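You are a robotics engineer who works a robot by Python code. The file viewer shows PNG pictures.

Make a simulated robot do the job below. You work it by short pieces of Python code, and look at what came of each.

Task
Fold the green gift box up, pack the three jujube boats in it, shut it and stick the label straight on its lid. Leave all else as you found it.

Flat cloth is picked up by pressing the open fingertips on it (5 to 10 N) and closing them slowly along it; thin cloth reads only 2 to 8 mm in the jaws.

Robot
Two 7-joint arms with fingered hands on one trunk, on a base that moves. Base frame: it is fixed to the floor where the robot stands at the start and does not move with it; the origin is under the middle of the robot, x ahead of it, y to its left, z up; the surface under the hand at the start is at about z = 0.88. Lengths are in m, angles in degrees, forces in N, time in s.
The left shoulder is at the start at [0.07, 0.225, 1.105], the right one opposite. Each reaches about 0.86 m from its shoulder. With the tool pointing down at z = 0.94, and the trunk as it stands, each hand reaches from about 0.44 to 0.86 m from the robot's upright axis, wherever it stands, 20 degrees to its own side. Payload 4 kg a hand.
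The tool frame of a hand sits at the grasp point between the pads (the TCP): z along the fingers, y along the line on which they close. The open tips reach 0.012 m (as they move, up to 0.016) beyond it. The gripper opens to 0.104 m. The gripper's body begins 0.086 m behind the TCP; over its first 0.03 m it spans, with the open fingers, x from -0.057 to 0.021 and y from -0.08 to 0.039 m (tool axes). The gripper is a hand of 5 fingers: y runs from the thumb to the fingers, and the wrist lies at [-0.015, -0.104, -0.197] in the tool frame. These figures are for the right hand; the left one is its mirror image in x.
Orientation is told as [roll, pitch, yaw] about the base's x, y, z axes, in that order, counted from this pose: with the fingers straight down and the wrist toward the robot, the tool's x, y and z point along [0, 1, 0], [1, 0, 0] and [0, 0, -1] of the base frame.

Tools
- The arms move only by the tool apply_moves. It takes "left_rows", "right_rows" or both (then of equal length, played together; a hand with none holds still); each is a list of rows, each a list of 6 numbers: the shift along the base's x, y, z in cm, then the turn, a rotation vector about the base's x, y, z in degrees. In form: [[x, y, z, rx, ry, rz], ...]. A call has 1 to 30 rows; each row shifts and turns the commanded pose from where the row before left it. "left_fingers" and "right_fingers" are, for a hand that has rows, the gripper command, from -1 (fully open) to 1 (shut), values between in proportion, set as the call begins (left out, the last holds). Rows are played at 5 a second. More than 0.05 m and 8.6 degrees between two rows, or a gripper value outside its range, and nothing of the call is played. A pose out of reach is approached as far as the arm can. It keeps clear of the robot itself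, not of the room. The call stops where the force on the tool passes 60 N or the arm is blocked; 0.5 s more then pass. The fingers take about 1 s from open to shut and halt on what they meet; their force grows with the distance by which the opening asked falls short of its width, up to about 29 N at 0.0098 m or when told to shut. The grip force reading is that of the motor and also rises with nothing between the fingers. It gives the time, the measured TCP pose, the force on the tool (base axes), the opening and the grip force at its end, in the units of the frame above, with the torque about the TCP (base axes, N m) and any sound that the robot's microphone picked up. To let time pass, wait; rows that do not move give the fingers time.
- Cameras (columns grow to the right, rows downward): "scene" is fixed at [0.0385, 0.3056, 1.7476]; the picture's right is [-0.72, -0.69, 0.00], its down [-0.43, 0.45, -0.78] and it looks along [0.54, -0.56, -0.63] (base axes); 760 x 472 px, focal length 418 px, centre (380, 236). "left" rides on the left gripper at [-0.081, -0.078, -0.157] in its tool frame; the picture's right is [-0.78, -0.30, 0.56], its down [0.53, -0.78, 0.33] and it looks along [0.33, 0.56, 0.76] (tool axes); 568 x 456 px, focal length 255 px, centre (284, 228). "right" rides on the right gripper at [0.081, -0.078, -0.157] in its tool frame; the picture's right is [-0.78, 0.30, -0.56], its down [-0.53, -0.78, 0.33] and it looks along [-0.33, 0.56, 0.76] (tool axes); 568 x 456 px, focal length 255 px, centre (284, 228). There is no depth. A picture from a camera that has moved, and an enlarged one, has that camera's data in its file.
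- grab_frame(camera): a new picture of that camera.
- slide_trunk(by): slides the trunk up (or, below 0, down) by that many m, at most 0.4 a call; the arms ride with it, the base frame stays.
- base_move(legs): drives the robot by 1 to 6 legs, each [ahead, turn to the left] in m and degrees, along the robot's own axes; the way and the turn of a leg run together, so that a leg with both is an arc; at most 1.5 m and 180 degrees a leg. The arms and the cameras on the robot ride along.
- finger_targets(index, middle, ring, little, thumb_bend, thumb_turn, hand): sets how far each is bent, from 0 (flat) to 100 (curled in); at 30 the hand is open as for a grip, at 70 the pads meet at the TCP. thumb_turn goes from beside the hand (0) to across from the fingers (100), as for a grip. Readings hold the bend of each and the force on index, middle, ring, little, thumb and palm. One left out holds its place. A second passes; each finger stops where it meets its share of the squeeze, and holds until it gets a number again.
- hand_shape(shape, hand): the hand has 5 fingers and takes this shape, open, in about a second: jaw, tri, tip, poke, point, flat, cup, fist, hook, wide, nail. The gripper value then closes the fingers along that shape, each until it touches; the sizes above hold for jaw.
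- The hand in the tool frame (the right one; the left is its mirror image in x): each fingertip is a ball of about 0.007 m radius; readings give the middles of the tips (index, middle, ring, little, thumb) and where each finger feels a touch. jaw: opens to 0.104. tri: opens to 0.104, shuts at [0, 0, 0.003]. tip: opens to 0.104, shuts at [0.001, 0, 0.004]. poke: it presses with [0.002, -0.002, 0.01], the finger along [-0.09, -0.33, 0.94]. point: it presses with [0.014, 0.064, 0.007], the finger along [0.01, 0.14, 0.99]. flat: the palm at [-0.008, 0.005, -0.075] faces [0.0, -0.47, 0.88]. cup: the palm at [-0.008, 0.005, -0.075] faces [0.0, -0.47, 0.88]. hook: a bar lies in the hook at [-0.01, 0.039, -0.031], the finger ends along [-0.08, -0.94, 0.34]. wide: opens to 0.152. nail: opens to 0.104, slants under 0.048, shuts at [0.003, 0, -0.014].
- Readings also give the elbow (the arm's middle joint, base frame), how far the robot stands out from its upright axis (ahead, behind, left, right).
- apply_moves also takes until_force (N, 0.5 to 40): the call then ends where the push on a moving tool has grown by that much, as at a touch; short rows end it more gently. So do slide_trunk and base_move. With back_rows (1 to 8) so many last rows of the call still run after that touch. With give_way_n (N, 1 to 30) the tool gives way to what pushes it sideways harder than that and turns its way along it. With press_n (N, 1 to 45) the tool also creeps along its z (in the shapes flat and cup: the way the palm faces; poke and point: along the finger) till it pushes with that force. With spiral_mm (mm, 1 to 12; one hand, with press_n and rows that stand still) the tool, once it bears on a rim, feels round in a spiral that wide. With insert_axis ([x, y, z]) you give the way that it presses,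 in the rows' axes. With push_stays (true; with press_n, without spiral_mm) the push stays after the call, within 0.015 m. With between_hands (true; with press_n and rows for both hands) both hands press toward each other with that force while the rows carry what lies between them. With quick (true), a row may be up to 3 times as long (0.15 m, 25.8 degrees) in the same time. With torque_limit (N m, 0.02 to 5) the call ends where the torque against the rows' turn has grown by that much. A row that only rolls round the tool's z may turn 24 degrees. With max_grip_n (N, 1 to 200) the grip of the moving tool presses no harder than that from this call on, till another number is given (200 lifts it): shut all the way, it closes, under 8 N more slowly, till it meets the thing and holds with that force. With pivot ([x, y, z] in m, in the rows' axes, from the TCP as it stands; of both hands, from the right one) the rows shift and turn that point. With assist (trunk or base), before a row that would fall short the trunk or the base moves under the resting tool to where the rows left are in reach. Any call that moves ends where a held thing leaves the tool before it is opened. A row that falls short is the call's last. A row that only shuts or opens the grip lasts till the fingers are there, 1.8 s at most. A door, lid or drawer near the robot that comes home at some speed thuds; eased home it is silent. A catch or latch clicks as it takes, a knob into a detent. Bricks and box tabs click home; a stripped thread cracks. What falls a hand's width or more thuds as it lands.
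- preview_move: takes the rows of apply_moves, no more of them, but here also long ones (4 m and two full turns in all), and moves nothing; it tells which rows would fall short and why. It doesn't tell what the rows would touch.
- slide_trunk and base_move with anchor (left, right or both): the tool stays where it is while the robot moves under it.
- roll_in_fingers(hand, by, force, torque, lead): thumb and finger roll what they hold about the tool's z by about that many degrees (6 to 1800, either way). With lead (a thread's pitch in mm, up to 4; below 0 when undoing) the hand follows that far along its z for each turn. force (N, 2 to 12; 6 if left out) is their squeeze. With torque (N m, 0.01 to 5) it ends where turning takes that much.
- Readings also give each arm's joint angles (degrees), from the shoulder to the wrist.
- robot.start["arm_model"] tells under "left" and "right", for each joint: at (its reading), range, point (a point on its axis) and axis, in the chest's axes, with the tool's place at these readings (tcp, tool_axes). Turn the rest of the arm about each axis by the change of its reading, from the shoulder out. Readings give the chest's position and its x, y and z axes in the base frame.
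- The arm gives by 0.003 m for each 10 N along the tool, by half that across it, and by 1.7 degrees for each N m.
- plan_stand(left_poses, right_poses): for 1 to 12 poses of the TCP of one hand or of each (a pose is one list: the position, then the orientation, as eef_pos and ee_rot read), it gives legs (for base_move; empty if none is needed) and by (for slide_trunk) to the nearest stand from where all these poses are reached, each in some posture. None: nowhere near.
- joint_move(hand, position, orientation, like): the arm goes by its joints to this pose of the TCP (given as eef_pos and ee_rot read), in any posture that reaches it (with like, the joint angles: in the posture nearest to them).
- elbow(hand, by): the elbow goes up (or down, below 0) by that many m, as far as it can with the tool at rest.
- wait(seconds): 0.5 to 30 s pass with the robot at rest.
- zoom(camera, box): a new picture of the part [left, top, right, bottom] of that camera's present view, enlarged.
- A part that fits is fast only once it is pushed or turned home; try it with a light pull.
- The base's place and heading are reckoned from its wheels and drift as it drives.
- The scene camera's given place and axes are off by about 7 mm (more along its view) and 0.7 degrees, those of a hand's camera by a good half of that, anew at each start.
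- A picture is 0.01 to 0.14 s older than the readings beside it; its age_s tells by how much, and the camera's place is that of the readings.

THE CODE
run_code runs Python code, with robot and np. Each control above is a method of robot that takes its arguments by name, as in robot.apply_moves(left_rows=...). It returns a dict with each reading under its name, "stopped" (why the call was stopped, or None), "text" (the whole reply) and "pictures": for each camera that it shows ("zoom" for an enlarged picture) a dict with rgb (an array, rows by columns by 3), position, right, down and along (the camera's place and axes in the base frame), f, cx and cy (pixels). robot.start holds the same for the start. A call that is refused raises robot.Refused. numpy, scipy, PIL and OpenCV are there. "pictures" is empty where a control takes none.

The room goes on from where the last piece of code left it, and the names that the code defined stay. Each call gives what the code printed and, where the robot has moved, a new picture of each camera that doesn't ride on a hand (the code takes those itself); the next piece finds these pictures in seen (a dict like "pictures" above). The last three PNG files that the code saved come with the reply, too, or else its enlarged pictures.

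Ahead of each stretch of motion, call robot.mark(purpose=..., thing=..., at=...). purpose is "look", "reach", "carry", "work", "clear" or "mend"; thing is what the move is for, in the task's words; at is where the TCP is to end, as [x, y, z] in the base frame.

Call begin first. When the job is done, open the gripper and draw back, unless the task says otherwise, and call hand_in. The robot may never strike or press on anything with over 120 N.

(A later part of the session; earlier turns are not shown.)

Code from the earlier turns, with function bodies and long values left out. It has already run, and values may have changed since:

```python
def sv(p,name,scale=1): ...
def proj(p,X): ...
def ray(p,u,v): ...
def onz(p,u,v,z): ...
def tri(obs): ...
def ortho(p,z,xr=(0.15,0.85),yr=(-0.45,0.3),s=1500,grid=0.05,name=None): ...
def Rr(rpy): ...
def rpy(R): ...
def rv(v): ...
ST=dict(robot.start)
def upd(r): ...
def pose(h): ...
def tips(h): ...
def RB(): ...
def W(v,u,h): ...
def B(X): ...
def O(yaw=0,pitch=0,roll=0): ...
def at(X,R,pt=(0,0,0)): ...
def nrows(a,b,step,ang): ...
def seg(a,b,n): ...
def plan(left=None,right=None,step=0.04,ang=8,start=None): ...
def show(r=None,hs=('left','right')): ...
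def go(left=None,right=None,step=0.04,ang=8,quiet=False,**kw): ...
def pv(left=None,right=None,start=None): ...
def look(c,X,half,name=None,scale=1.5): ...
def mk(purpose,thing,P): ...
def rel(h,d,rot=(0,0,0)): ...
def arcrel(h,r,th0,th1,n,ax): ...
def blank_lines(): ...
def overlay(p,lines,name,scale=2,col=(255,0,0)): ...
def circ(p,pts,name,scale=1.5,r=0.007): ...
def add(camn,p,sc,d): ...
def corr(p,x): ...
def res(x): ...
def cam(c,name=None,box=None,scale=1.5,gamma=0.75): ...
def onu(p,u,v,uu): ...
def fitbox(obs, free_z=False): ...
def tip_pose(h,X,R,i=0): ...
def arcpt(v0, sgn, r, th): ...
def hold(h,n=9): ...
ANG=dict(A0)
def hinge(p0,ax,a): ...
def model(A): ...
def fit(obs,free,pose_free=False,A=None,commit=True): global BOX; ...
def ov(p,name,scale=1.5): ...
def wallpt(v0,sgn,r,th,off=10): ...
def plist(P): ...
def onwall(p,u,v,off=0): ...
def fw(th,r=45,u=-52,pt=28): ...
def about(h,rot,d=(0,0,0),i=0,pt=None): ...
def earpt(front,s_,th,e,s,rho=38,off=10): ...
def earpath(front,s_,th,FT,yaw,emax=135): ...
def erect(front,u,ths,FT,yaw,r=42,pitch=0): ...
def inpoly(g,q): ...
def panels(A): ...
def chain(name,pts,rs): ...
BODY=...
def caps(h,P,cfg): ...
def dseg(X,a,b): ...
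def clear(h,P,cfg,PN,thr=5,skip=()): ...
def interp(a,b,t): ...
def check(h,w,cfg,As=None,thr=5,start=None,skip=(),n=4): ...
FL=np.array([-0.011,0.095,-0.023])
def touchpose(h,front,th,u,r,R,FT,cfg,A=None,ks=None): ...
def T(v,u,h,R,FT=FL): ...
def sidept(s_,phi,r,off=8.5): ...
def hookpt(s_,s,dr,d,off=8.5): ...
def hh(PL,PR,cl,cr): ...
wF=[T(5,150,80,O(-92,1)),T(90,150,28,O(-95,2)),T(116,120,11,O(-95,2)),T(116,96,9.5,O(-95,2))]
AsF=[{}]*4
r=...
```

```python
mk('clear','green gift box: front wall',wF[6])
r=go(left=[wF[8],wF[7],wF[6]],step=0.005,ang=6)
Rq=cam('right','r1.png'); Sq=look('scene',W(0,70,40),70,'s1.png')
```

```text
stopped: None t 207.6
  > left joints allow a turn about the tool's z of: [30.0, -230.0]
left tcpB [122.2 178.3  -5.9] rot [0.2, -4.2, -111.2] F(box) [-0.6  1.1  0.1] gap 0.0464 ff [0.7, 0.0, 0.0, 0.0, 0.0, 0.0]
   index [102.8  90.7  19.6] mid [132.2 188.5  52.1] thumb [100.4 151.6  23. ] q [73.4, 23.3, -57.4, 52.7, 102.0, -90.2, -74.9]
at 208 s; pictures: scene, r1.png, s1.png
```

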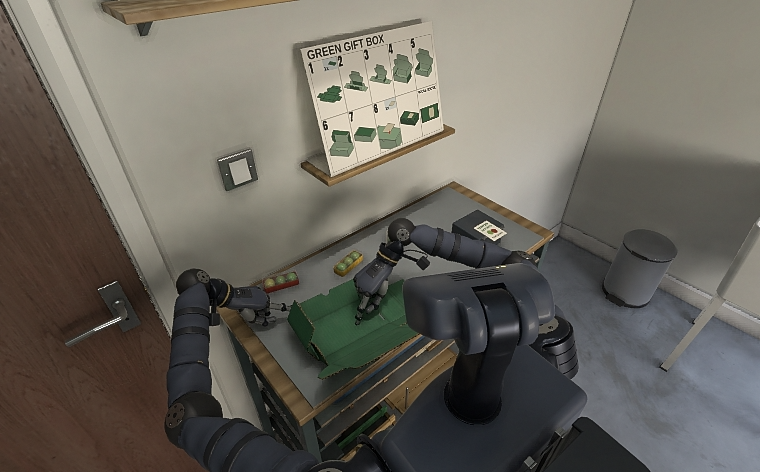

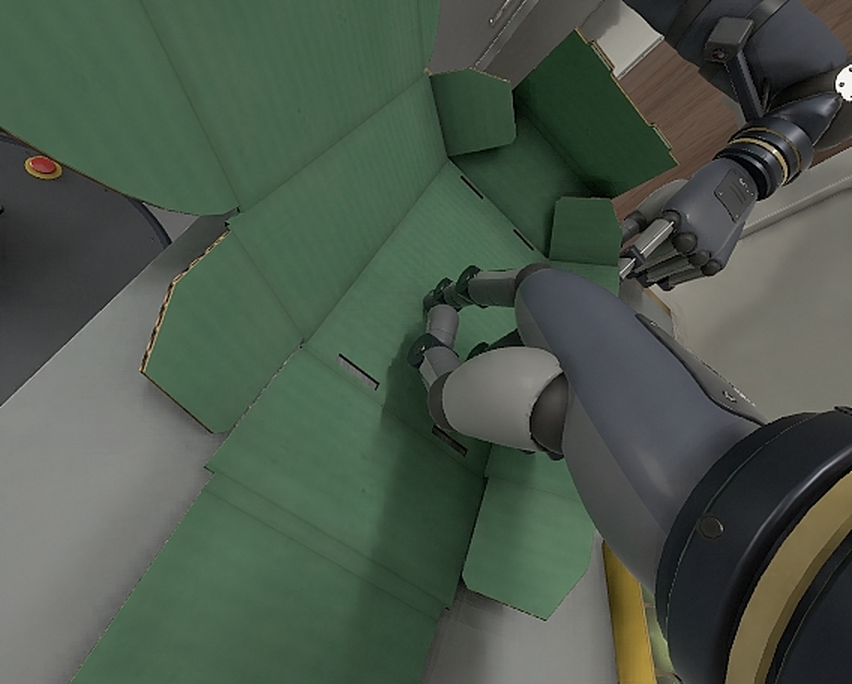

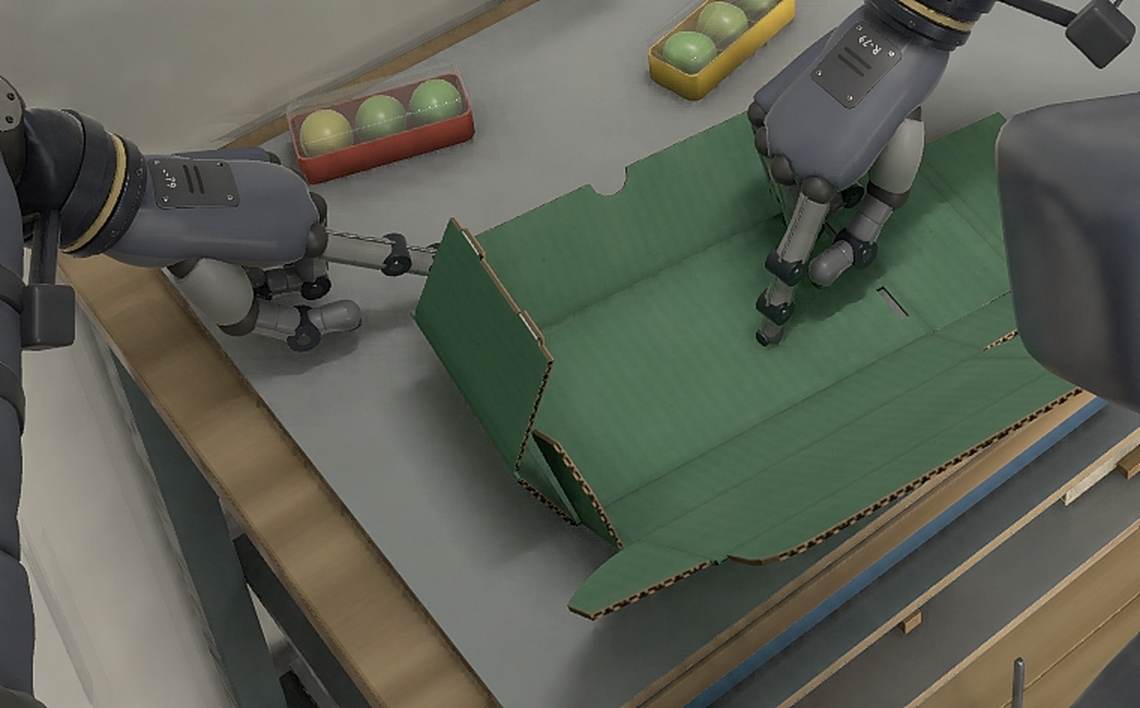

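```python
ANG.update(f=38,sL=65,sL2=23,sL3=30,eFL=84)
def lerp(t,ts,vs): vs=np.array(vs,float); return np.array([np.interp(t,ts,vs[:,i]) for i in range(3)])
def jawcfg(yf,yt):
    ys=[7,33,59,84,95]
    tip=lerp(yf,ys,[(0,7,4),(0,33,7),(0,59,3),(0,84,-13),(0,95,-23)]); dip=lerp(yf,ys,[(0,19,-8),(0,39,-8),(0,60,-13),(0,78,-27),(0,85,-33)]); pip=lerp(yf,ys,[(0,36,-38),(0,48,-38),(0,57,-40),(0,66,-46),(0,70,-51)])
    out=list(BODY)
    for n,xt,xm,dz,dy in (('index',6,11,0,0),('mid',-11,-8,0,0),('ring',-28,-25,-4,0),('little',-43,-44,-20,-2)):
        f=lambda p,x:p+[x,dy,dz]
        out+=chain(n,[np.array([xm,45+2*dy,-81+dz/2]),f(pip,(xt+xm)/2),f(dip,xt),f(tip,xt)],[9.5,8.5,7])
    ts=[8,34,60,84]
    out+=chain('thumb',[(8,-40,-105),lerp(yt,ts,[(4,-38,-52),(3,-48,-53),(2,-56,-56),(2,-66,-62)]),lerp(yt,ts,[(1,-22,-19),(1,-42,-18),(0,-60,-22),(0,-78,-36)]),lerp(yt,ts,[(0,-8,3),(0,-34,5),(0,-60,2),(0,-84,-13)])],[17,10.5,8])
    return out
def Ob(yaw=0,pitch=0,roll=0): return O(yaw,pitch,roll)
RL=O(-25,15); IXL=np.array([-0.006,0.0395,0.0065])
wp1=[T(113,97,12,O(-96,0)),T(116,128,16,O(-94,0)),T(125,120,75,O(-75,5))]
Pa=at(W(125,15,70),RL,IXL)
def hookfront(th,below=12):
    t=np.radians(th); e=np.array([59.5+57*np.cos(t),57*np.sin(t)-1.5]); return at(W(e[0]+9.5,8,e[1]-below),RL,IXL)
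wp2=[at(W(121,8,22),RL,IXL)]+[hookfront(th,b) for th,b in ((38,12),(50,13),(63,15),(76,17),(88,19))]
Ppin=(W(60.5,8,40),RL)
check('left',wp1,'flat')
c40=jawcfg(39.5,39.5)
check('left',[Pa]+wp2,c40,[{},{}]+[{'f':t} for t in (38,50,63,76,88)],start=Pa)
print([hh(P,pose('right'),c40,'point') for P in [Pa]+wp2], hh(Ppin,pose('right'),jawcfg(9,9),'point'))
print(clear('left',Ppin,jawcfg(9,9),panels(dict(ANG,f=88,b=88)),25))
# right clamp
THW=np.array([0,-0.084,-0.013])
def Rclamp(th,yaw=10,pitch=-8,roll=52): return RB()@rv([0,-(88-th),0])@RB().T@O(yaw,pitch,roll)
def Pclamp(th,u=-93,r=36,off=9.5,**k):
    v,h=wallpt(-59.5,-1,r,th,off); return at(W(v,u,h-1.5),Rclamp(th,**k),THW)
cw=jawcfg(84,84)
for th in (38,55,72,88):
    P=Pclamp(th); print(th,rpy(P[1]),'z',np.round(P[1][:,2]@RB(),2),'tcp',B(P[0]),clear('right',P,cw,panels(dict(ANG,f=88,b=th)),8),hh(Ppin,P,jawcfg(9,9),cw))
    print('   ',[(n,np.round(b)) for n,a,b,r_ in caps('right',P,cw) if r_==7 or n in('wrist','cam')])
```

```text
0 {'index-front': -7.8, 'index-eFL': -7.7, 'tip-front': -5.5, 'tip-eFL': -5.4, 'thumb-table': 4.0}
1 {}
2 {}
0 {}
1 {}
2 {}
3 {}
4 {}
5 {}
6 {'index-front': 2.0}
[(np.float64(87.9), 'thumb', 'palm'), (np.float64(67.3), 'thumb', 'palm'), (np.float64(66.1), 'thumb', 'palm'), (np.float64(65.9), 'palm', 'palm'), (np.float64(60.1), 'palm', 'palm'), (np.float64(52.6), 'palm', 'palm'), (np.float64(45.0), 'palm', 'palm')] (np.float64(38.5), 'thumb', 'palm')
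{'cam-tuck': 13.6, 'index-front': -4.0, 'mid-front': 2.9, 'ring-front': 10.9, 'little-front': 18.7, 'thumb-front': -0.5}
38 [ 37.94980946 -56.77480185   4.74544842] z [ 0.43  0.79 -0.43] tcp [-44.4 -68.3  77.8] {'thumb-eBR': -11.3, 'thumb-dR': -5.7, 'thumb-back': -2.7} (np.float64(29.6), 'cam', 'index')
    [('wrist', array([-173., -251.,   71.])), ('cam', array([-222., -165.,  108.])), ('index', array([-11., -61., 156.])), ('mid', array([  2., -71., 150.])), ('ring', array([ 13., -84., 146.])), ('little', array([  16., -106.,  146.]))]
55 [ 44.86804759 -40.38084455  -0.49848657] z [ 0.29  0.79 -0.54] tcp [-21.9 -68.3  69.9] {'thumb-eBR': -11.1, 'thumb-dR': -5.3, 'thumb-back': -3.0} (np.float64(45.3), 'thumb', 'index')
    [('wrist', array([-147., -251.,  101.])), ('cam', array([-183., -165.,  150.])), ('index', array([ 33., -61., 135.])), ('mid', array([ 43., -71., 125.])), ('ring', array([ 53., -84., 118.])), ('little', array([  56., -106.,  118.]))]
72 [ 49.00271948 -23.74018236  -2.71726323] z [ 0.12  0.79 -0.6 ] tcp [ -2.6 -68.3  55.8] {'thumb-eBR': -10.7, 'thumb-dR': -4.9, 'thumb-back': -3.4} (np.float64(32.3), 'palm', 'index')
    [('wrist', array([-113., -251.,  122.])), ('cam', array([-133., -165.,  180.])), ('index', array([ 69., -61., 102.])), ('mid', array([ 76., -71.,  90.])), ('ring', array([ 83., -84.,  80.])), ('little', array([  85., -106.,   79.]))]
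88 [52.         -8.         -3.54485877] z [-0.05  0.79 -0.61] tcp [ 11.  -68.3  37.9] {'ring-eFR': 6.9, 'thumb-eBR': -10.6, 'thumb-dR': -4.6, 'thumb-back': -3.8} (np.float64(25.7), 'index', 'index')
    [('wrist', array([ -77., -251.,  132.])), ('cam', array([ -80., -165.,  193.])), ('index', array([ 92., -61.,  62.])), ('mid', array([ 96., -71.,  49.])), ('ring', array([100., -84.,  38.])), ('little', array([ 102., -106.,   36.]))]
at 208 s; pictures: none, as the robot has not moved
```

```python
wp1=[T(107,104,16,O(-96,-2)),T(112,128,20,O(-94,0)),T(128,110,90,O(-70,8))]
check('left',wp1,'flat')
mk('reach','green gift box: front wall',wp2[0])
r=go(left=wp1[:2],step=0.015,quiet=True); r=go(left=wp1[2:],step=0.035,ang=8,quiet=True)
r=upd(robot.hand_shape(shape='jaw',hand='left'))
r=pv(left=[Pa]+wp2+[Ppin])
r=go(left=[Pa],left_fingers=-0.23,step=0.04,ang=8)
print(ST['left_fingertips'],ST['left_bend'])
Rq=cam('right','r1.png'); Sq=look('scene',W(0,50,40),80,'s1.png'); Lq=cam('left','l1.png')
```

```text
0 {'index-front': -7.6, 'index-eFL': -7.9, 'tip-front': -6.1, 'tip-eFL': -6.5, 'thumb-table': 5.0}
1 {}
2 {}
every row is in reach
left fingertips at the last pose, as now bent (base frame): [[0.697, -0.187, 0.913], [0.707, -0.173, 0.912], [0.718, -0.161, 0.916], [0.728, -0.15, 0.934], [0.612, -0.112, 0.945]]
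stopped: None t 214.1
  > left joints allow a turn about the tool's z of: [80.0, -90.0]
left tcpB [96.2 33.7 87.8] rot [-0.2, 15.0, -38.4] F(box) [-0.4 -0.1  0.3] gap 0.0617 ff [0.0, 0.1, 0.0, 0.0, 0.0, 0.0]
   index [126.4  12.3  73.9] mid [133.7  28.3  73.4] thumb [61.6 50.6 95.3] q [89.1, 12.2, -72.4, 75.5, 72.8, -88.1, 32.7]
[[-0.0066, 0.0388, 0.0041], [0.0109, 0.0388, 0.0045], [0.0281, 0.04, 0.0007], [0.0423, 0.0397, -0.0121], [0.0009, -0.0391, 0.0027]] [46.0, 46.0, 45.0, 45.0, 48.0, 99.0]
at 214 s; pictures: scene, r1.png, s1.png, l1.png
```

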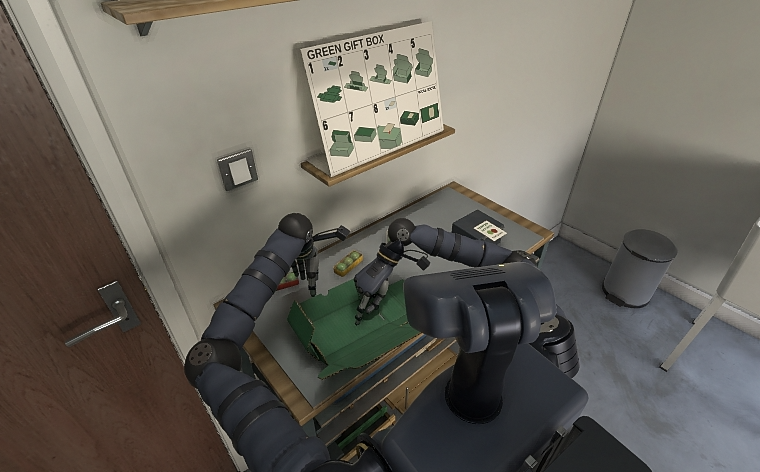

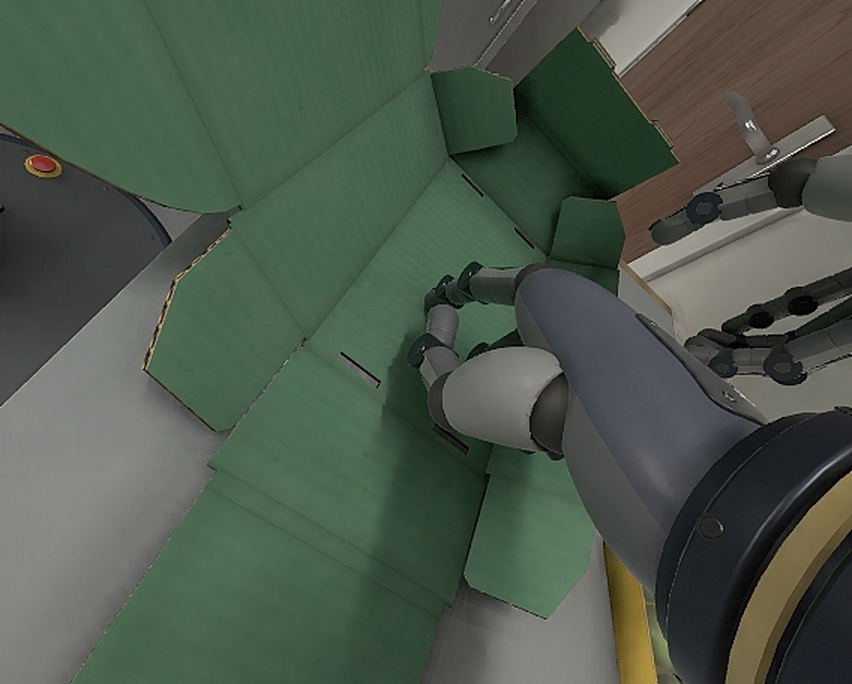

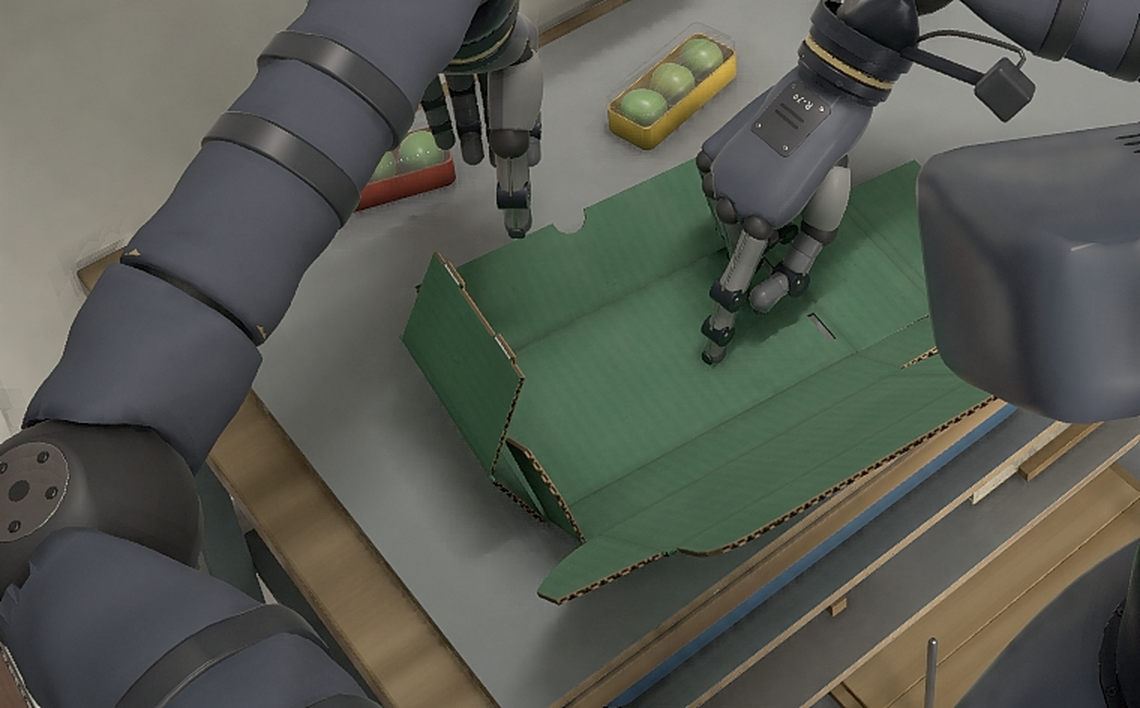

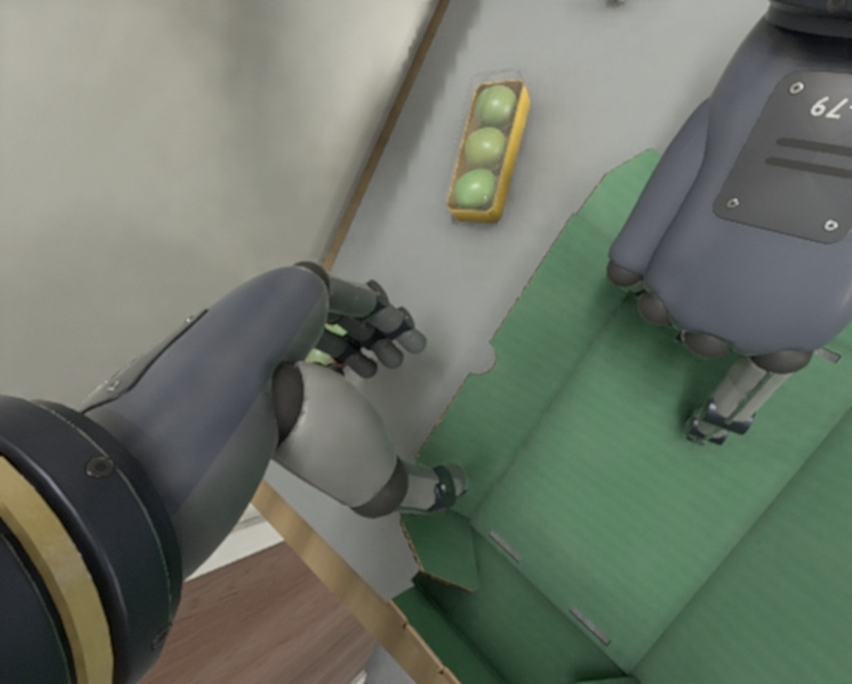

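```python
IXL=np.array([-0.0066,0.0388,0.0041])
def hookfront(th,below,yw,u=24):
    t=np.radians(th); e=np.array([59.5+57*np.cos(t),57*np.sin(t)-1.5]); return at(W(e[0]+7.3,u,e[1]-below),O(yw,15),IXL)
wp2=[at(W(119,24,22),O(-20,15),IXL)]+[hookfront(th,b,y) for th,b,y in ((38,12,-20),(50,13,-18),(63,15,-16),(76,17,-14),(88,19,-12))]
Ppin=(W(62,33,42),O(-12,14))
check('left',wp2,c40,[{}]+[{'f':t} for t in (38,50,63,76,88)])
print([hh(P,pose('right'),c40,'point') for P in wp2], hh(Ppin,pose('right'),jawcfg(9,9),'point'))
print(clear('left',Ppin,jawcfg(9,9),panels(dict(ANG,f=88,b=88)),30))
print(B(wp2[-1][0]),[(n,np.round(b)) for n,a,b,r_ in caps('left',Ppin,jawcfg(9,9)) if r_==7 or n in('wrist','cam')])
r=pv(left=wp2+[Ppin])
print('elbow',B(ST['left_elbow']))
```

```text
0 {}
1 {}
2 {}
3 {}
4 {'index-front': 3.9}
5 {'index-front': 0.0, 'mid-front': 3.7}
[(np.float64(76.9), 'thumb', 'palm'), (np.float64(75.7), 'thumb', 'palm'), (np.float64(72.5), 'thumb', 'palm'), (np.float64(69.6), 'thumb', 'palm'), (np.float64(65.5), 'palm', 'palm'), (np.float64(59.9), 'palm', 'palm')] (np.float64(57.0), 'thumb', 'palm')
{'wrist-tuck': 25.6, 'cam-tuck': 27.3, 'index-front': -0.6, 'index-floor': 28.3, 'mid-front': 2.6, 'mid-floor': 29.3, 'ring-front': 7.0, 'little-front': 11.4, 'little-eFL': 25.7, 'thumb-front': -1.3}
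[34.5 38.  50.5] [('wrist', array([ 13.,  59., 258.])), ('cam', array([  4., -41., 223.])), ('index', array([68., 26., 36.])), ('mid', array([72., 42., 36.])), ('ring', array([76., 59., 40.])), ('little', array([81., 73., 56.]))]
every row is in reach
left fingertips at the last pose, as now bent (base frame): [[0.693, -0.142, 0.919], [0.701, -0.127, 0.919], [0.709, -0.113, 0.922], [0.718, -0.101, 0.934], [0.628, -0.104, 0.939]]
elbow [-112.3  313.1  217. ]
at 214 s; pictures: scene
```

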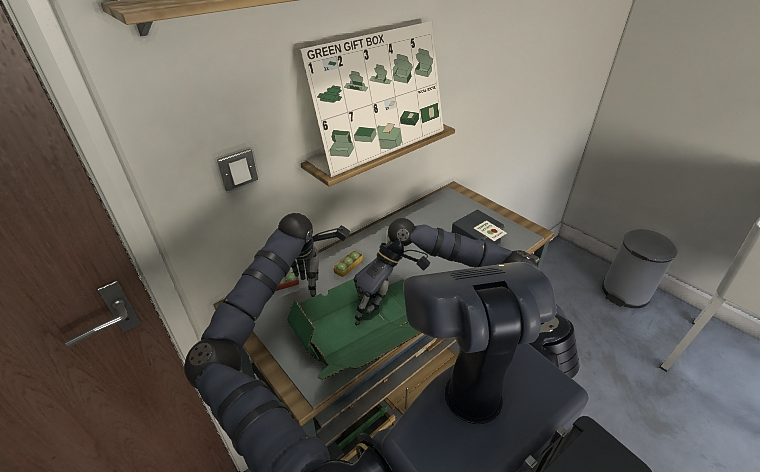

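```python
Ppin=(W(62,33,41),O(-11,13))
mk('work','green gift box: front wall',Ppin)
r=go(left=[wp2[0]],step=0.025,quiet=True)
r=go(left=[wp2[1],wp2[2],Ppin],step=0.008,quiet=True)
r=upd(robot.apply_moves(left_rows=[[0]*6]*4,left_fingers=1,max_grip_n=20)); show(r)
print(ST['left_fingertips'],ST.get('left_touch'))
Rq=cam('right','r1.png'); Sq=look('scene',W(0,50,40),80,'s1.png'); Lq=cam('left','l1.png')
```

```text
stopped: None t 221.3
  > left joints allow a turn about the tool's z of: [120.0, -100.0]
left tcpB [63.3 30.8 40.5] rot [-0.1, 12.9, -24.4] F(box) [ 2.5 -1.   0.6] gap 0.0187 ff [6.8, 3.8, 0.0, 0.1, 8.4, 0.0]
   index [80.4 21.  33.1] mid [81.5 38.6 33.5] thumb [69.8 26.  43. ] q [85.2, 15.5, -76.4, 89.1, 65.0, -89.0, 56.2]
right tcpB [  8.4 -90.5   2.7] rot [0.1, -2.2, 83.7] F(box) [ 0.6 -0.9 19.2] gap 0.0 ff [18.3, 0.1, 0.1, 0.0, 0.0, 0.1]
   index [-13.6 -29.9   5.8] mid [ 18.3 -98.8  60.4] thumb [-13.4 -63.1  30.4] q [64.5, 45.9, -57.8, 99.2, 102.8, -78.2, -46.7]
[[-0.0064, 0.0198, 0.0031], [0.0111, 0.0175, 0.0032], [0.0269, 0.0173, -0.0009], [0.0434, 0.0407, -0.0122], [-0.0035, 0.0065, -0.004]] [[-0.0069, 0.0144, 0.002], [0.01, 0.0125, 0.0022], None, None, [-0.0025, 0.0121, -0.003]]
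at 221 s; pictures: scene, r1.png, s1.png, l1.png
```

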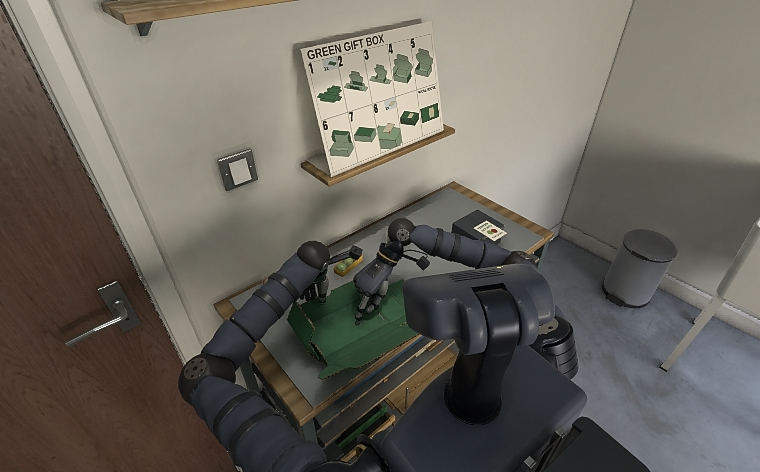

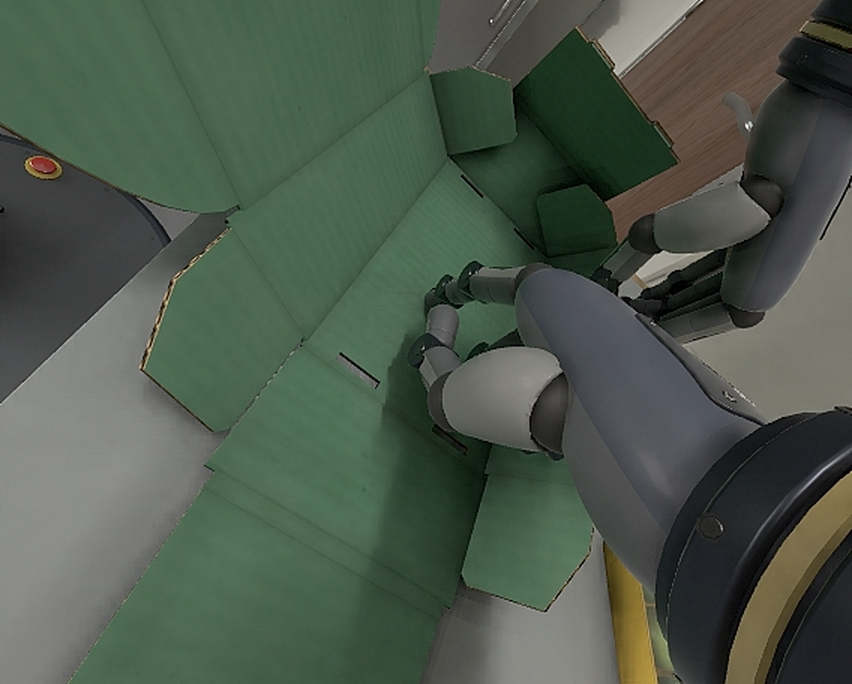

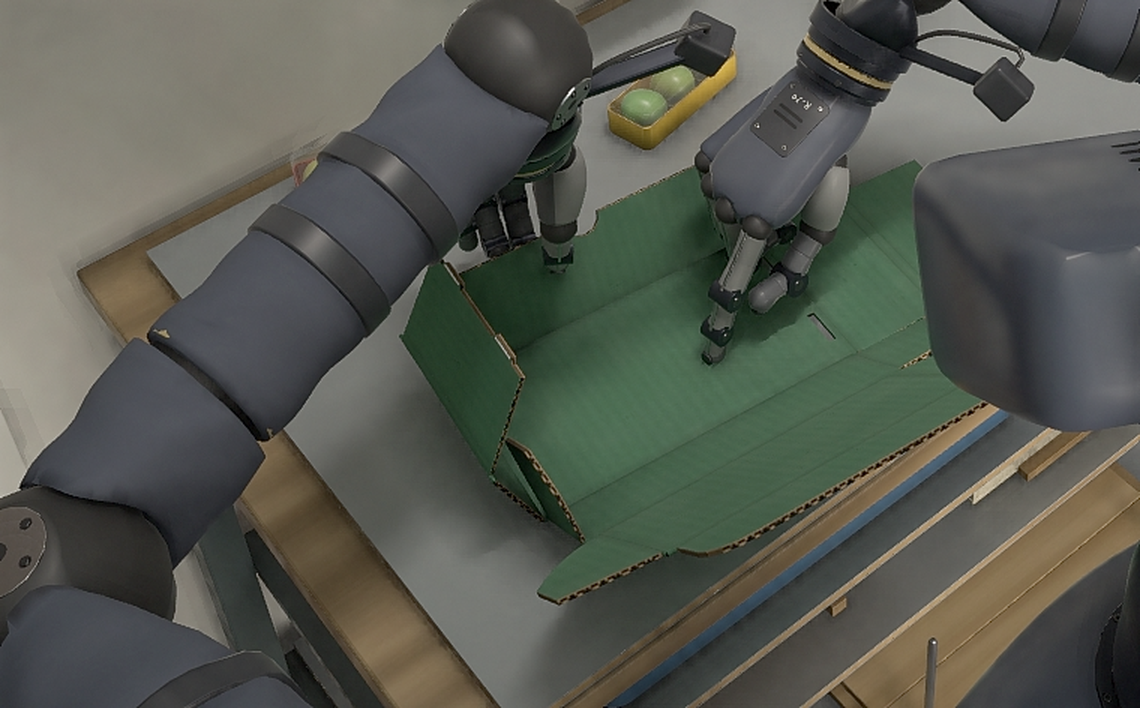

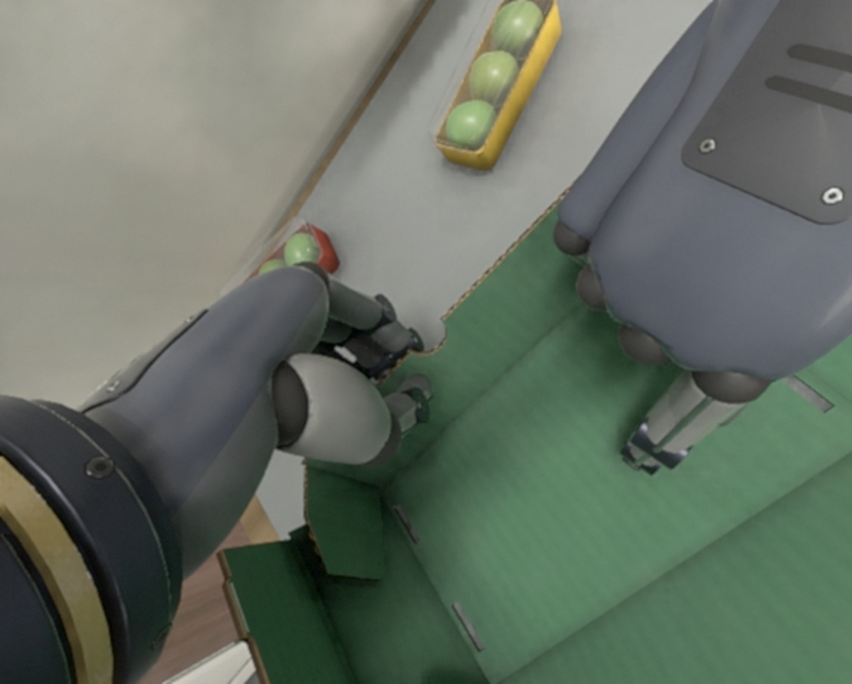

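```python
pc=(tips('left')[0]+tips('left')[1]+2*tips('left')[4])/4; print(B(pc))
P=about('left',[0,-5,0],[-14,0,1.5],pt=pc)
mk('work','green gift box: front wall',P)
r=go(left=[P],step=0.005,ang=3,quiet=True)
r=upd(robot.apply_moves(left_rows=[[0]*6]*4,press_n=7,insert_axis=[0,0,-1],push_stays=True)); show(r)
Rq=cam('right','r1.png'); Sq=look('scene',W(0,50,40),80,'s1.png'); Lq=cam('left','l1.png')
```

```text
[75.4 27.9 38.1]
stopped: None t 223.4
  > left joints allow a turn about the tool's z of: [130.0, -110.0]
left tcpB [49.9 31.  42.3] rot [0.7, 7.6, -24.4] F(box) [ 5.1 -0.1  7.2] gap 0.019 ff [8.3, 5.6, 0.9, 0.1, 10.5, 0.0]
   index [67.7 21.4 36.7] mid [68.6 38.8 37. ] thumb [55.7 26.4 45.5] q [84.8, 17.8, -77.2, 97.1, 60.0, -88.7, 61.4]
right tcpB [  7.9 -90.5   2.8] rot [0.1, -2.2, 83.7] F(box) [-1.2 -0.4 18.9] gap 0.0962 ff [18.2, 0.0, 0.0, 0.0, 0.1, 0.0]
   index [-14.1 -29.8   5.9] mid [ 17.8 -98.7  60.5] thumb [-13.9 -63.   30.5] q [64.5, 45.9, -57.8, 99.2, 102.9, -78.2, -46.8]
at 223 s; pictures: scene, r1.png, s1.png, l1.png
```

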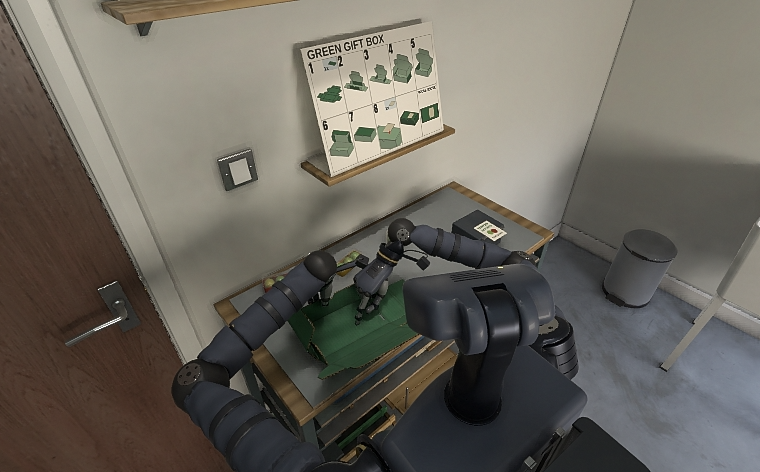

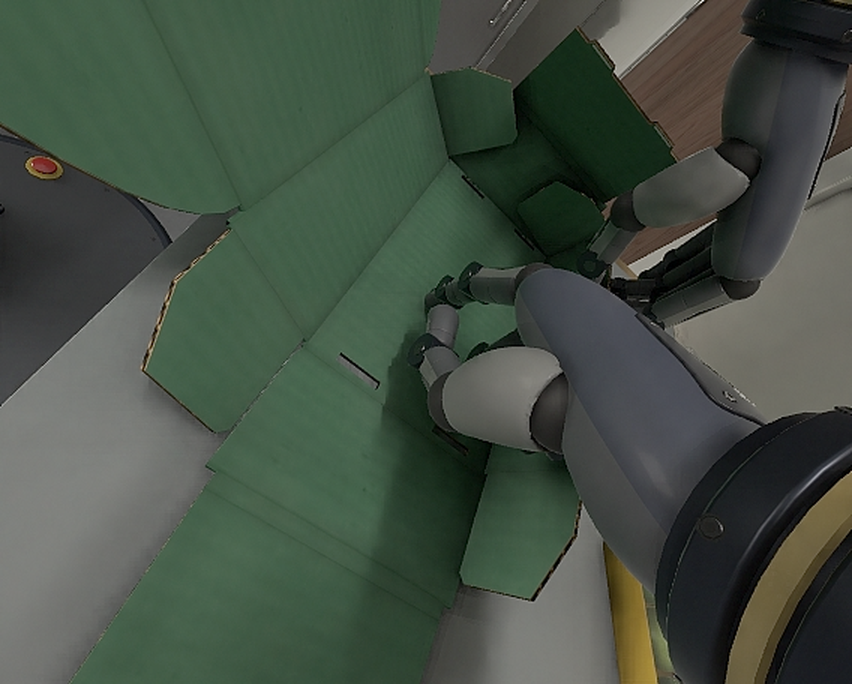

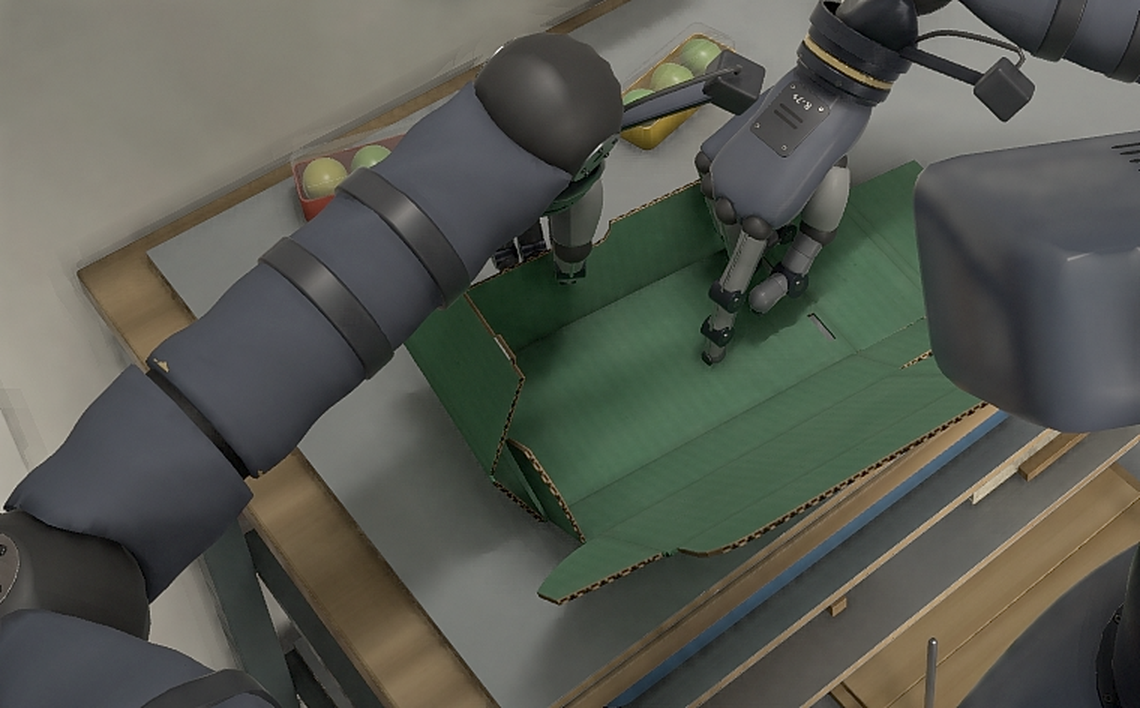

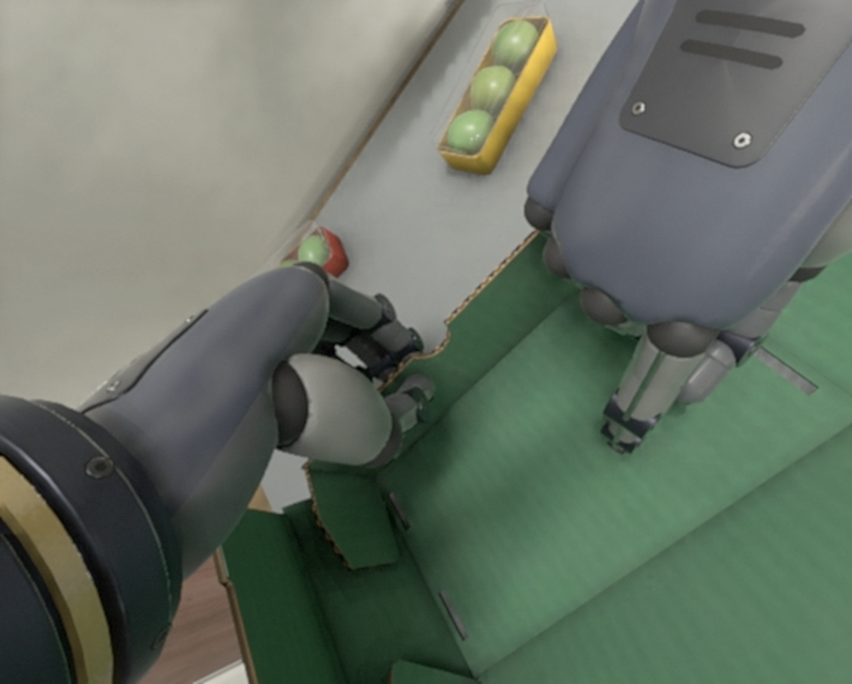

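```python
P=rel('left',[-4.5,0,0])
r=upd(robot.apply_moves(left_rows=plan(left=[P],step=0.002)['left_rows']+[[0]*6]*3,press_n=11,insert_axis=[0,0,-1],push_stays=True)); show(r,['left'])
Rq=cam('right','r1.png'); Sq=look('scene',W(0,50,40),80,'s1.png'); Lq=cam('left','l1.png')
```

```text
stopped: None t 224.8
  > left joints allow a turn about the tool's z of: [140.0, -110.0]
left tcpB [46.6 30.8 42.2] rot [0.6, 7.2, -24.2] F(box) [ 6.7 -1.1 11.2] gap 0.0189 ff [8.3, 7.3, 0.6, 0.1, 10.8, 0.0]
   index [64.5 21.1 36.7] mid [65.3 38.6 37. ] thumb [52.4 26.2 45.4] q [84.7, 18.1, -77.2, 98.2, 59.5, -88.9, 62.2]
at 225 s; pictures: scene, r1.png, s1.png, l1.png
```

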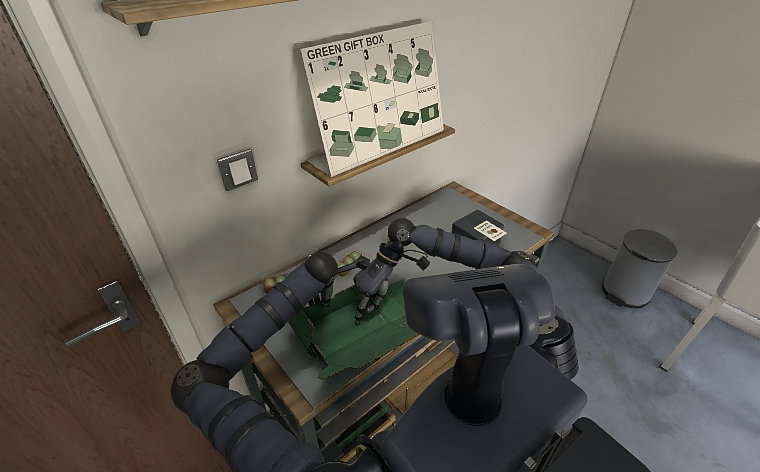

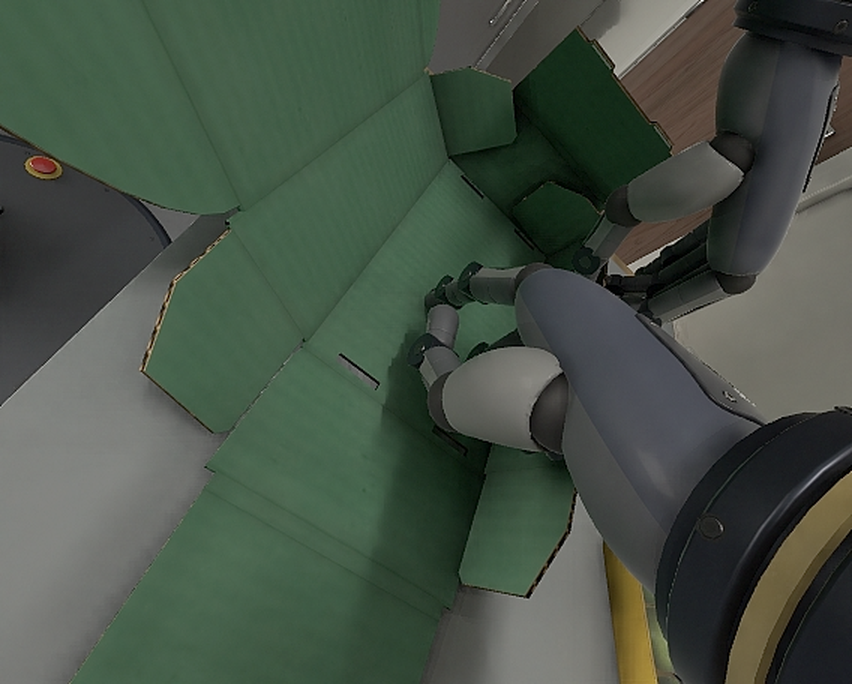

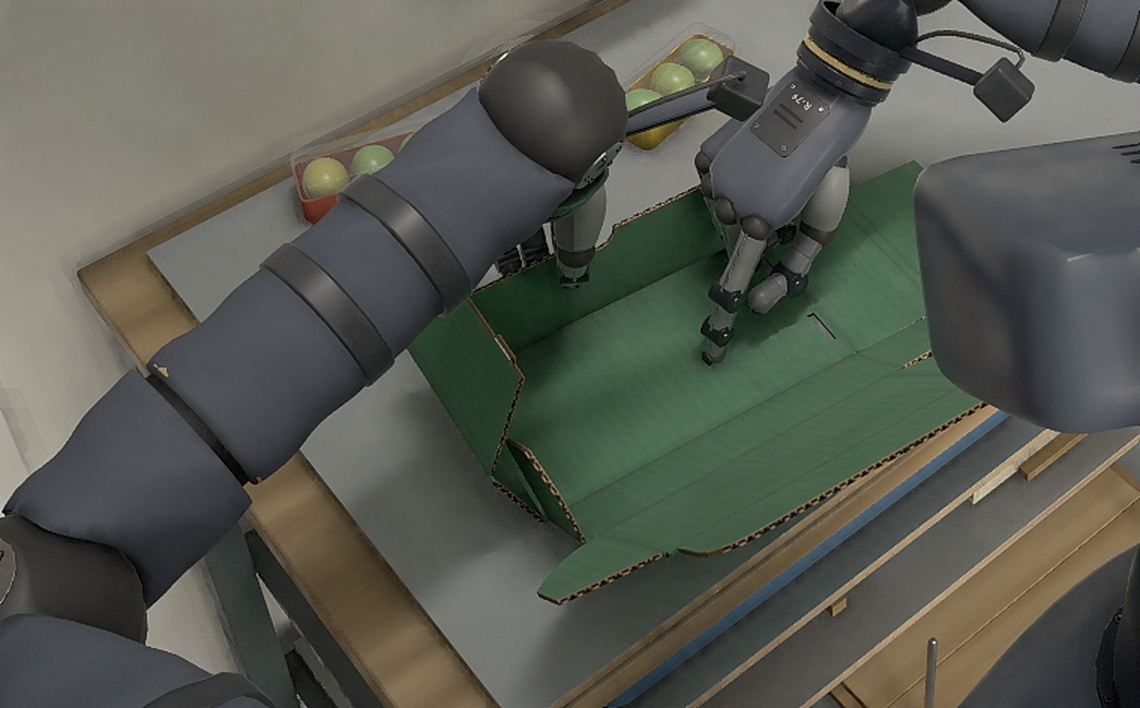

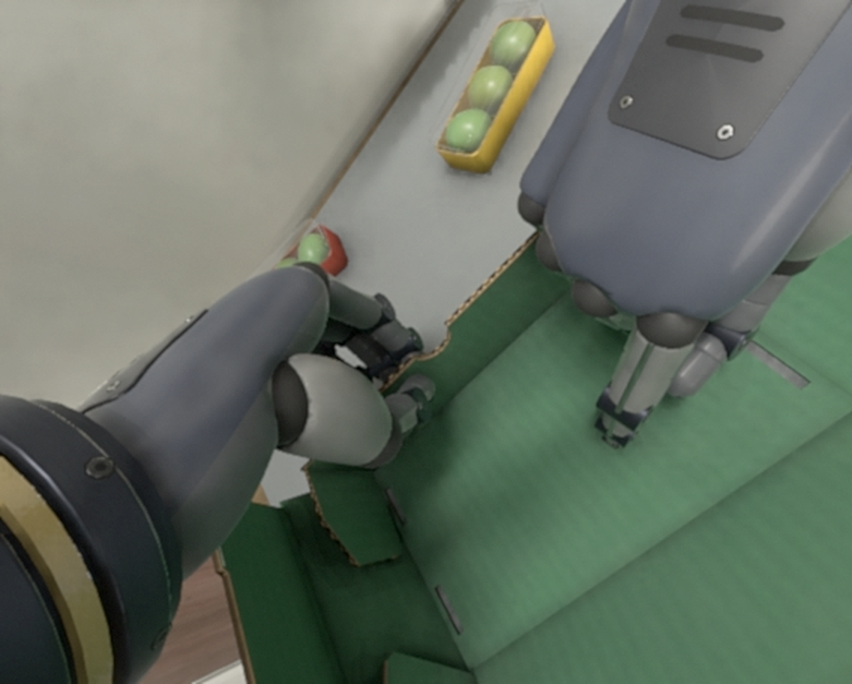

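```python
P=rel('left',[-2,0,0])
r=upd(robot.apply_moves(left_rows=plan(left=[P],step=0.002)['left_rows']+[[0]*6]*4,press_n=16,insert_axis=[0,0,-1],push_stays=True)); show(r,['left'])
print(np.round(np.array(r['left_mean force'])@RB(),2))
ANG.update(f=88)
THW=np.array([0,-0.078,-0.009]); cw=jawcfg(78,78)
kw=dict(yaw=8,pitch=-13,roll=52)
wr=[Pclamp(th,u=-92,r=31,off=9.5,**kw) for th in (38,50,63,76,88)]
Pent=[Pclamp(38,u=u,r=r_,off=off,**kw) for u,r_,off in ((-185,50,6),(-165,42,13),(-125,37,13),(-95,35,12))]
Pup=[rel('right',[0,-25,50]),(W(-15,-170,105),O(45,-12,15))]
check('right',Pup,'point')
check('right',Pent+wr,cw,[{}]*4+[{'b':t} for t in (38,50,63,76,88)],start=Pup[-1])
print([hh(pose('left'),P,jawcfg(15,5),'point') for P in Pup],[hh(pose('left'),P,jawcfg(15,5),cw) for P in wr])
print([(n,np.round(b)) for n,a,b,r_ in caps('right',wr[-1],cw) if r_ in(7,8) or n in('wrist','cam')])
print(clear('left',pose('left'),jawcfg(15,5),panels(dict(ANG,b=88)),30,('front','floor')))
r=pv(right=Pup+Pent+wr)
```

```text
stopped: None t 226.0
  > left joints allow a turn about the tool's z of: [140.0, -110.0]
left tcpB [45.6 30.5 40.5] rot [0.7, 6.9, -24.3] F(box) [ 7.6 -0.5 15.5] gap 0.019 ff [9.8, 8.0, 1.0, 0.0, 12.0, 0.1]
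   index [64.6 22.3 34.5] mid [64.4 38.3 35.4] thumb [52.2 26.  43.8] q [84.4, 18.2, -77.2, 98.8, 59.1, -88.8, 62.6]
[ 7.09 -0.9  14.85]
0 {}
1 {}
0 {}
1 {}
2 {'thumb-eBR': -0.5}
3 {'thumb-eBR': -5.9, 'thumb-dR': -5.8, 'thumb-back': 2.0}
4 {'thumb-eBR': -9.5, 'thumb-dR': -5.6, 'thumb-back': -0.9}
5 {'thumb-eBR': -9.8, 'thumb-dR': -5.0, 'thumb-back': -1.2}
6 {'thumb-eBR': -10.1, 'thumb-dR': -4.8, 'thumb-back': -1.5}
7 {'thumb-eBR': -10.4, 'thumb-dR': -4.7, 'thumb-back': -1.8}
8 {'thumb-eBR': -10.6, 'thumb-dR': -4.6, 'thumb-back': -2.1, 'ring-eFR': 4.3}
[(np.float64(40.4), 'cam', 'palm'), (np.float64(82.8), 'cam', 'index')] [(np.float64(33.7), 'cam', 'index'), (np.float64(48.8), 'cam', 'index'), (np.float64(68.5), 'palm', 'index'), (np.float64(64.8), 'palm', 'index'), (np.float64(65.0), 'index', 'index')]
[('wrist', array([ -96., -255.,  125.])), ('cam', array([-102., -169.,  186.])), ('index', array([ 79., -67.,  69.])), ('mid', array([ 83., -77.,  56.])), ('ring', array([ 88., -91.,  45.])), ('little', array([  89., -112.,   43.])), ('thumb', array([-70., -92.,  29.]))]
{'wrist-lid': 16.2, 'wrist-tuck': -15.6, 'cam-lid': 22.7, 'cam-tuck': -9.3, 'camarm-tuck': 5.2, 'index-table': 29.8, 'mid-table': 30.0, 'little-eFL': 23.1}
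every row is in reach
right fingertips at the last pose, as now bent (base frame): [[0.638, -0.212, 0.945], [0.563, -0.267, 0.949], [0.563, -0.281, 0.94], [0.562, -0.292, 0.933], [0.603, -0.229, 0.959]]
at 226 s; pictures: scene
```

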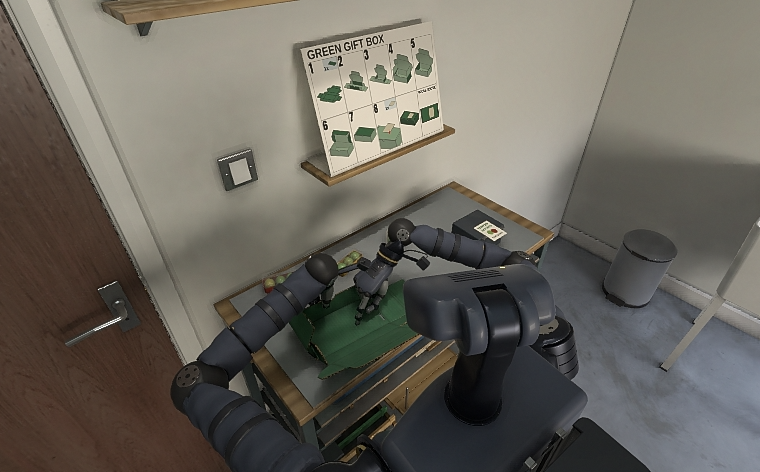

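```python
mk('reach','green gift box: back wall',Pup[1])
r=go(right=[rel('right',[0,0,9])],step=0.002,quiet=True); show(r,['left'])
if abs(B(pose('left')[0])[2]-40.5)<2.5:
    r=go(right=[rel('right',[0,-25,41]),Pup[1]],step=0.035,ang=8,quiet=True)
    r=upd(robot.hand_shape(shape='wide',hand='right')); show(r)
    print(ST['right_fingertips'],ST['right_bend'])
Rq=cam('right','r1.png'); Sq=look('scene',W(0,-50,60),90,'s1.png'); Lq=cam('left','l1.png')
```

```text
stopped: None t 227.5
  > right joints allow a turn about the tool's z of: [150.0, -130.0]
left tcpB [45.9 30.2 40.3] rot [0.6, 7.0, -24.4] F(box) [ 6.1 -1.4 15.2] gap 0.02 ff [9.9, 7.8, 0.9, 0.0, 12.8, 0.0]
   index [63.9 21.5 35. ] mid [64.7 37.9 35.1] thumb [52.4 25.7 44.6] q [84.4, 18.2, -77.2, 98.8, 59.2, -88.8, 62.6]
stopped: None t 231.4
left tcpB [46.1 30.4 40.1] rot [0.8, 7.1, -24.4] F(box) [ 7.5 -1.  14.6] gap 0.0192 ff [9.3, 8.3, 0.9, 0.0, 13.0, 0.0]
   index [64.9 21.8 34.2] mid [64.2 37.7 35.5] thumb [52.8 27.3 44.1] q [84.4, 18.3, -77.3, 98.8, 59.1, -88.8, 62.5]
right tcpB [ -19.1 -175.3   98.7] rot [15.1, -11.2, 31.7] F(box) [-0.2  0.3 -0.6] gap 0.1262 ff [0.0, 0.0, 0.1, 0.0, 0.0, 0.0]
   index [  34.2 -119.2  129.7] mid [  42.2 -132.9  119.7] thumb [ -75.2 -235.    94.5] q [61.2, 75.3, -47.8, 118.8, 105.6, -57.7, 0.6]
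[[0.0056, 0.0819, -0.0144], [-0.0116, 0.0759, -0.0097], [-0.0267, 0.0743, -0.0124], [-0.046, 0.0681, -0.0284], [0.0009, -0.0812, -0.0119]] [14.0, 21.0, 20.0, 15.0, 0.0, 84.0]
at 232 s; pictures: scene, r1.png, s1.png, l1.png
```

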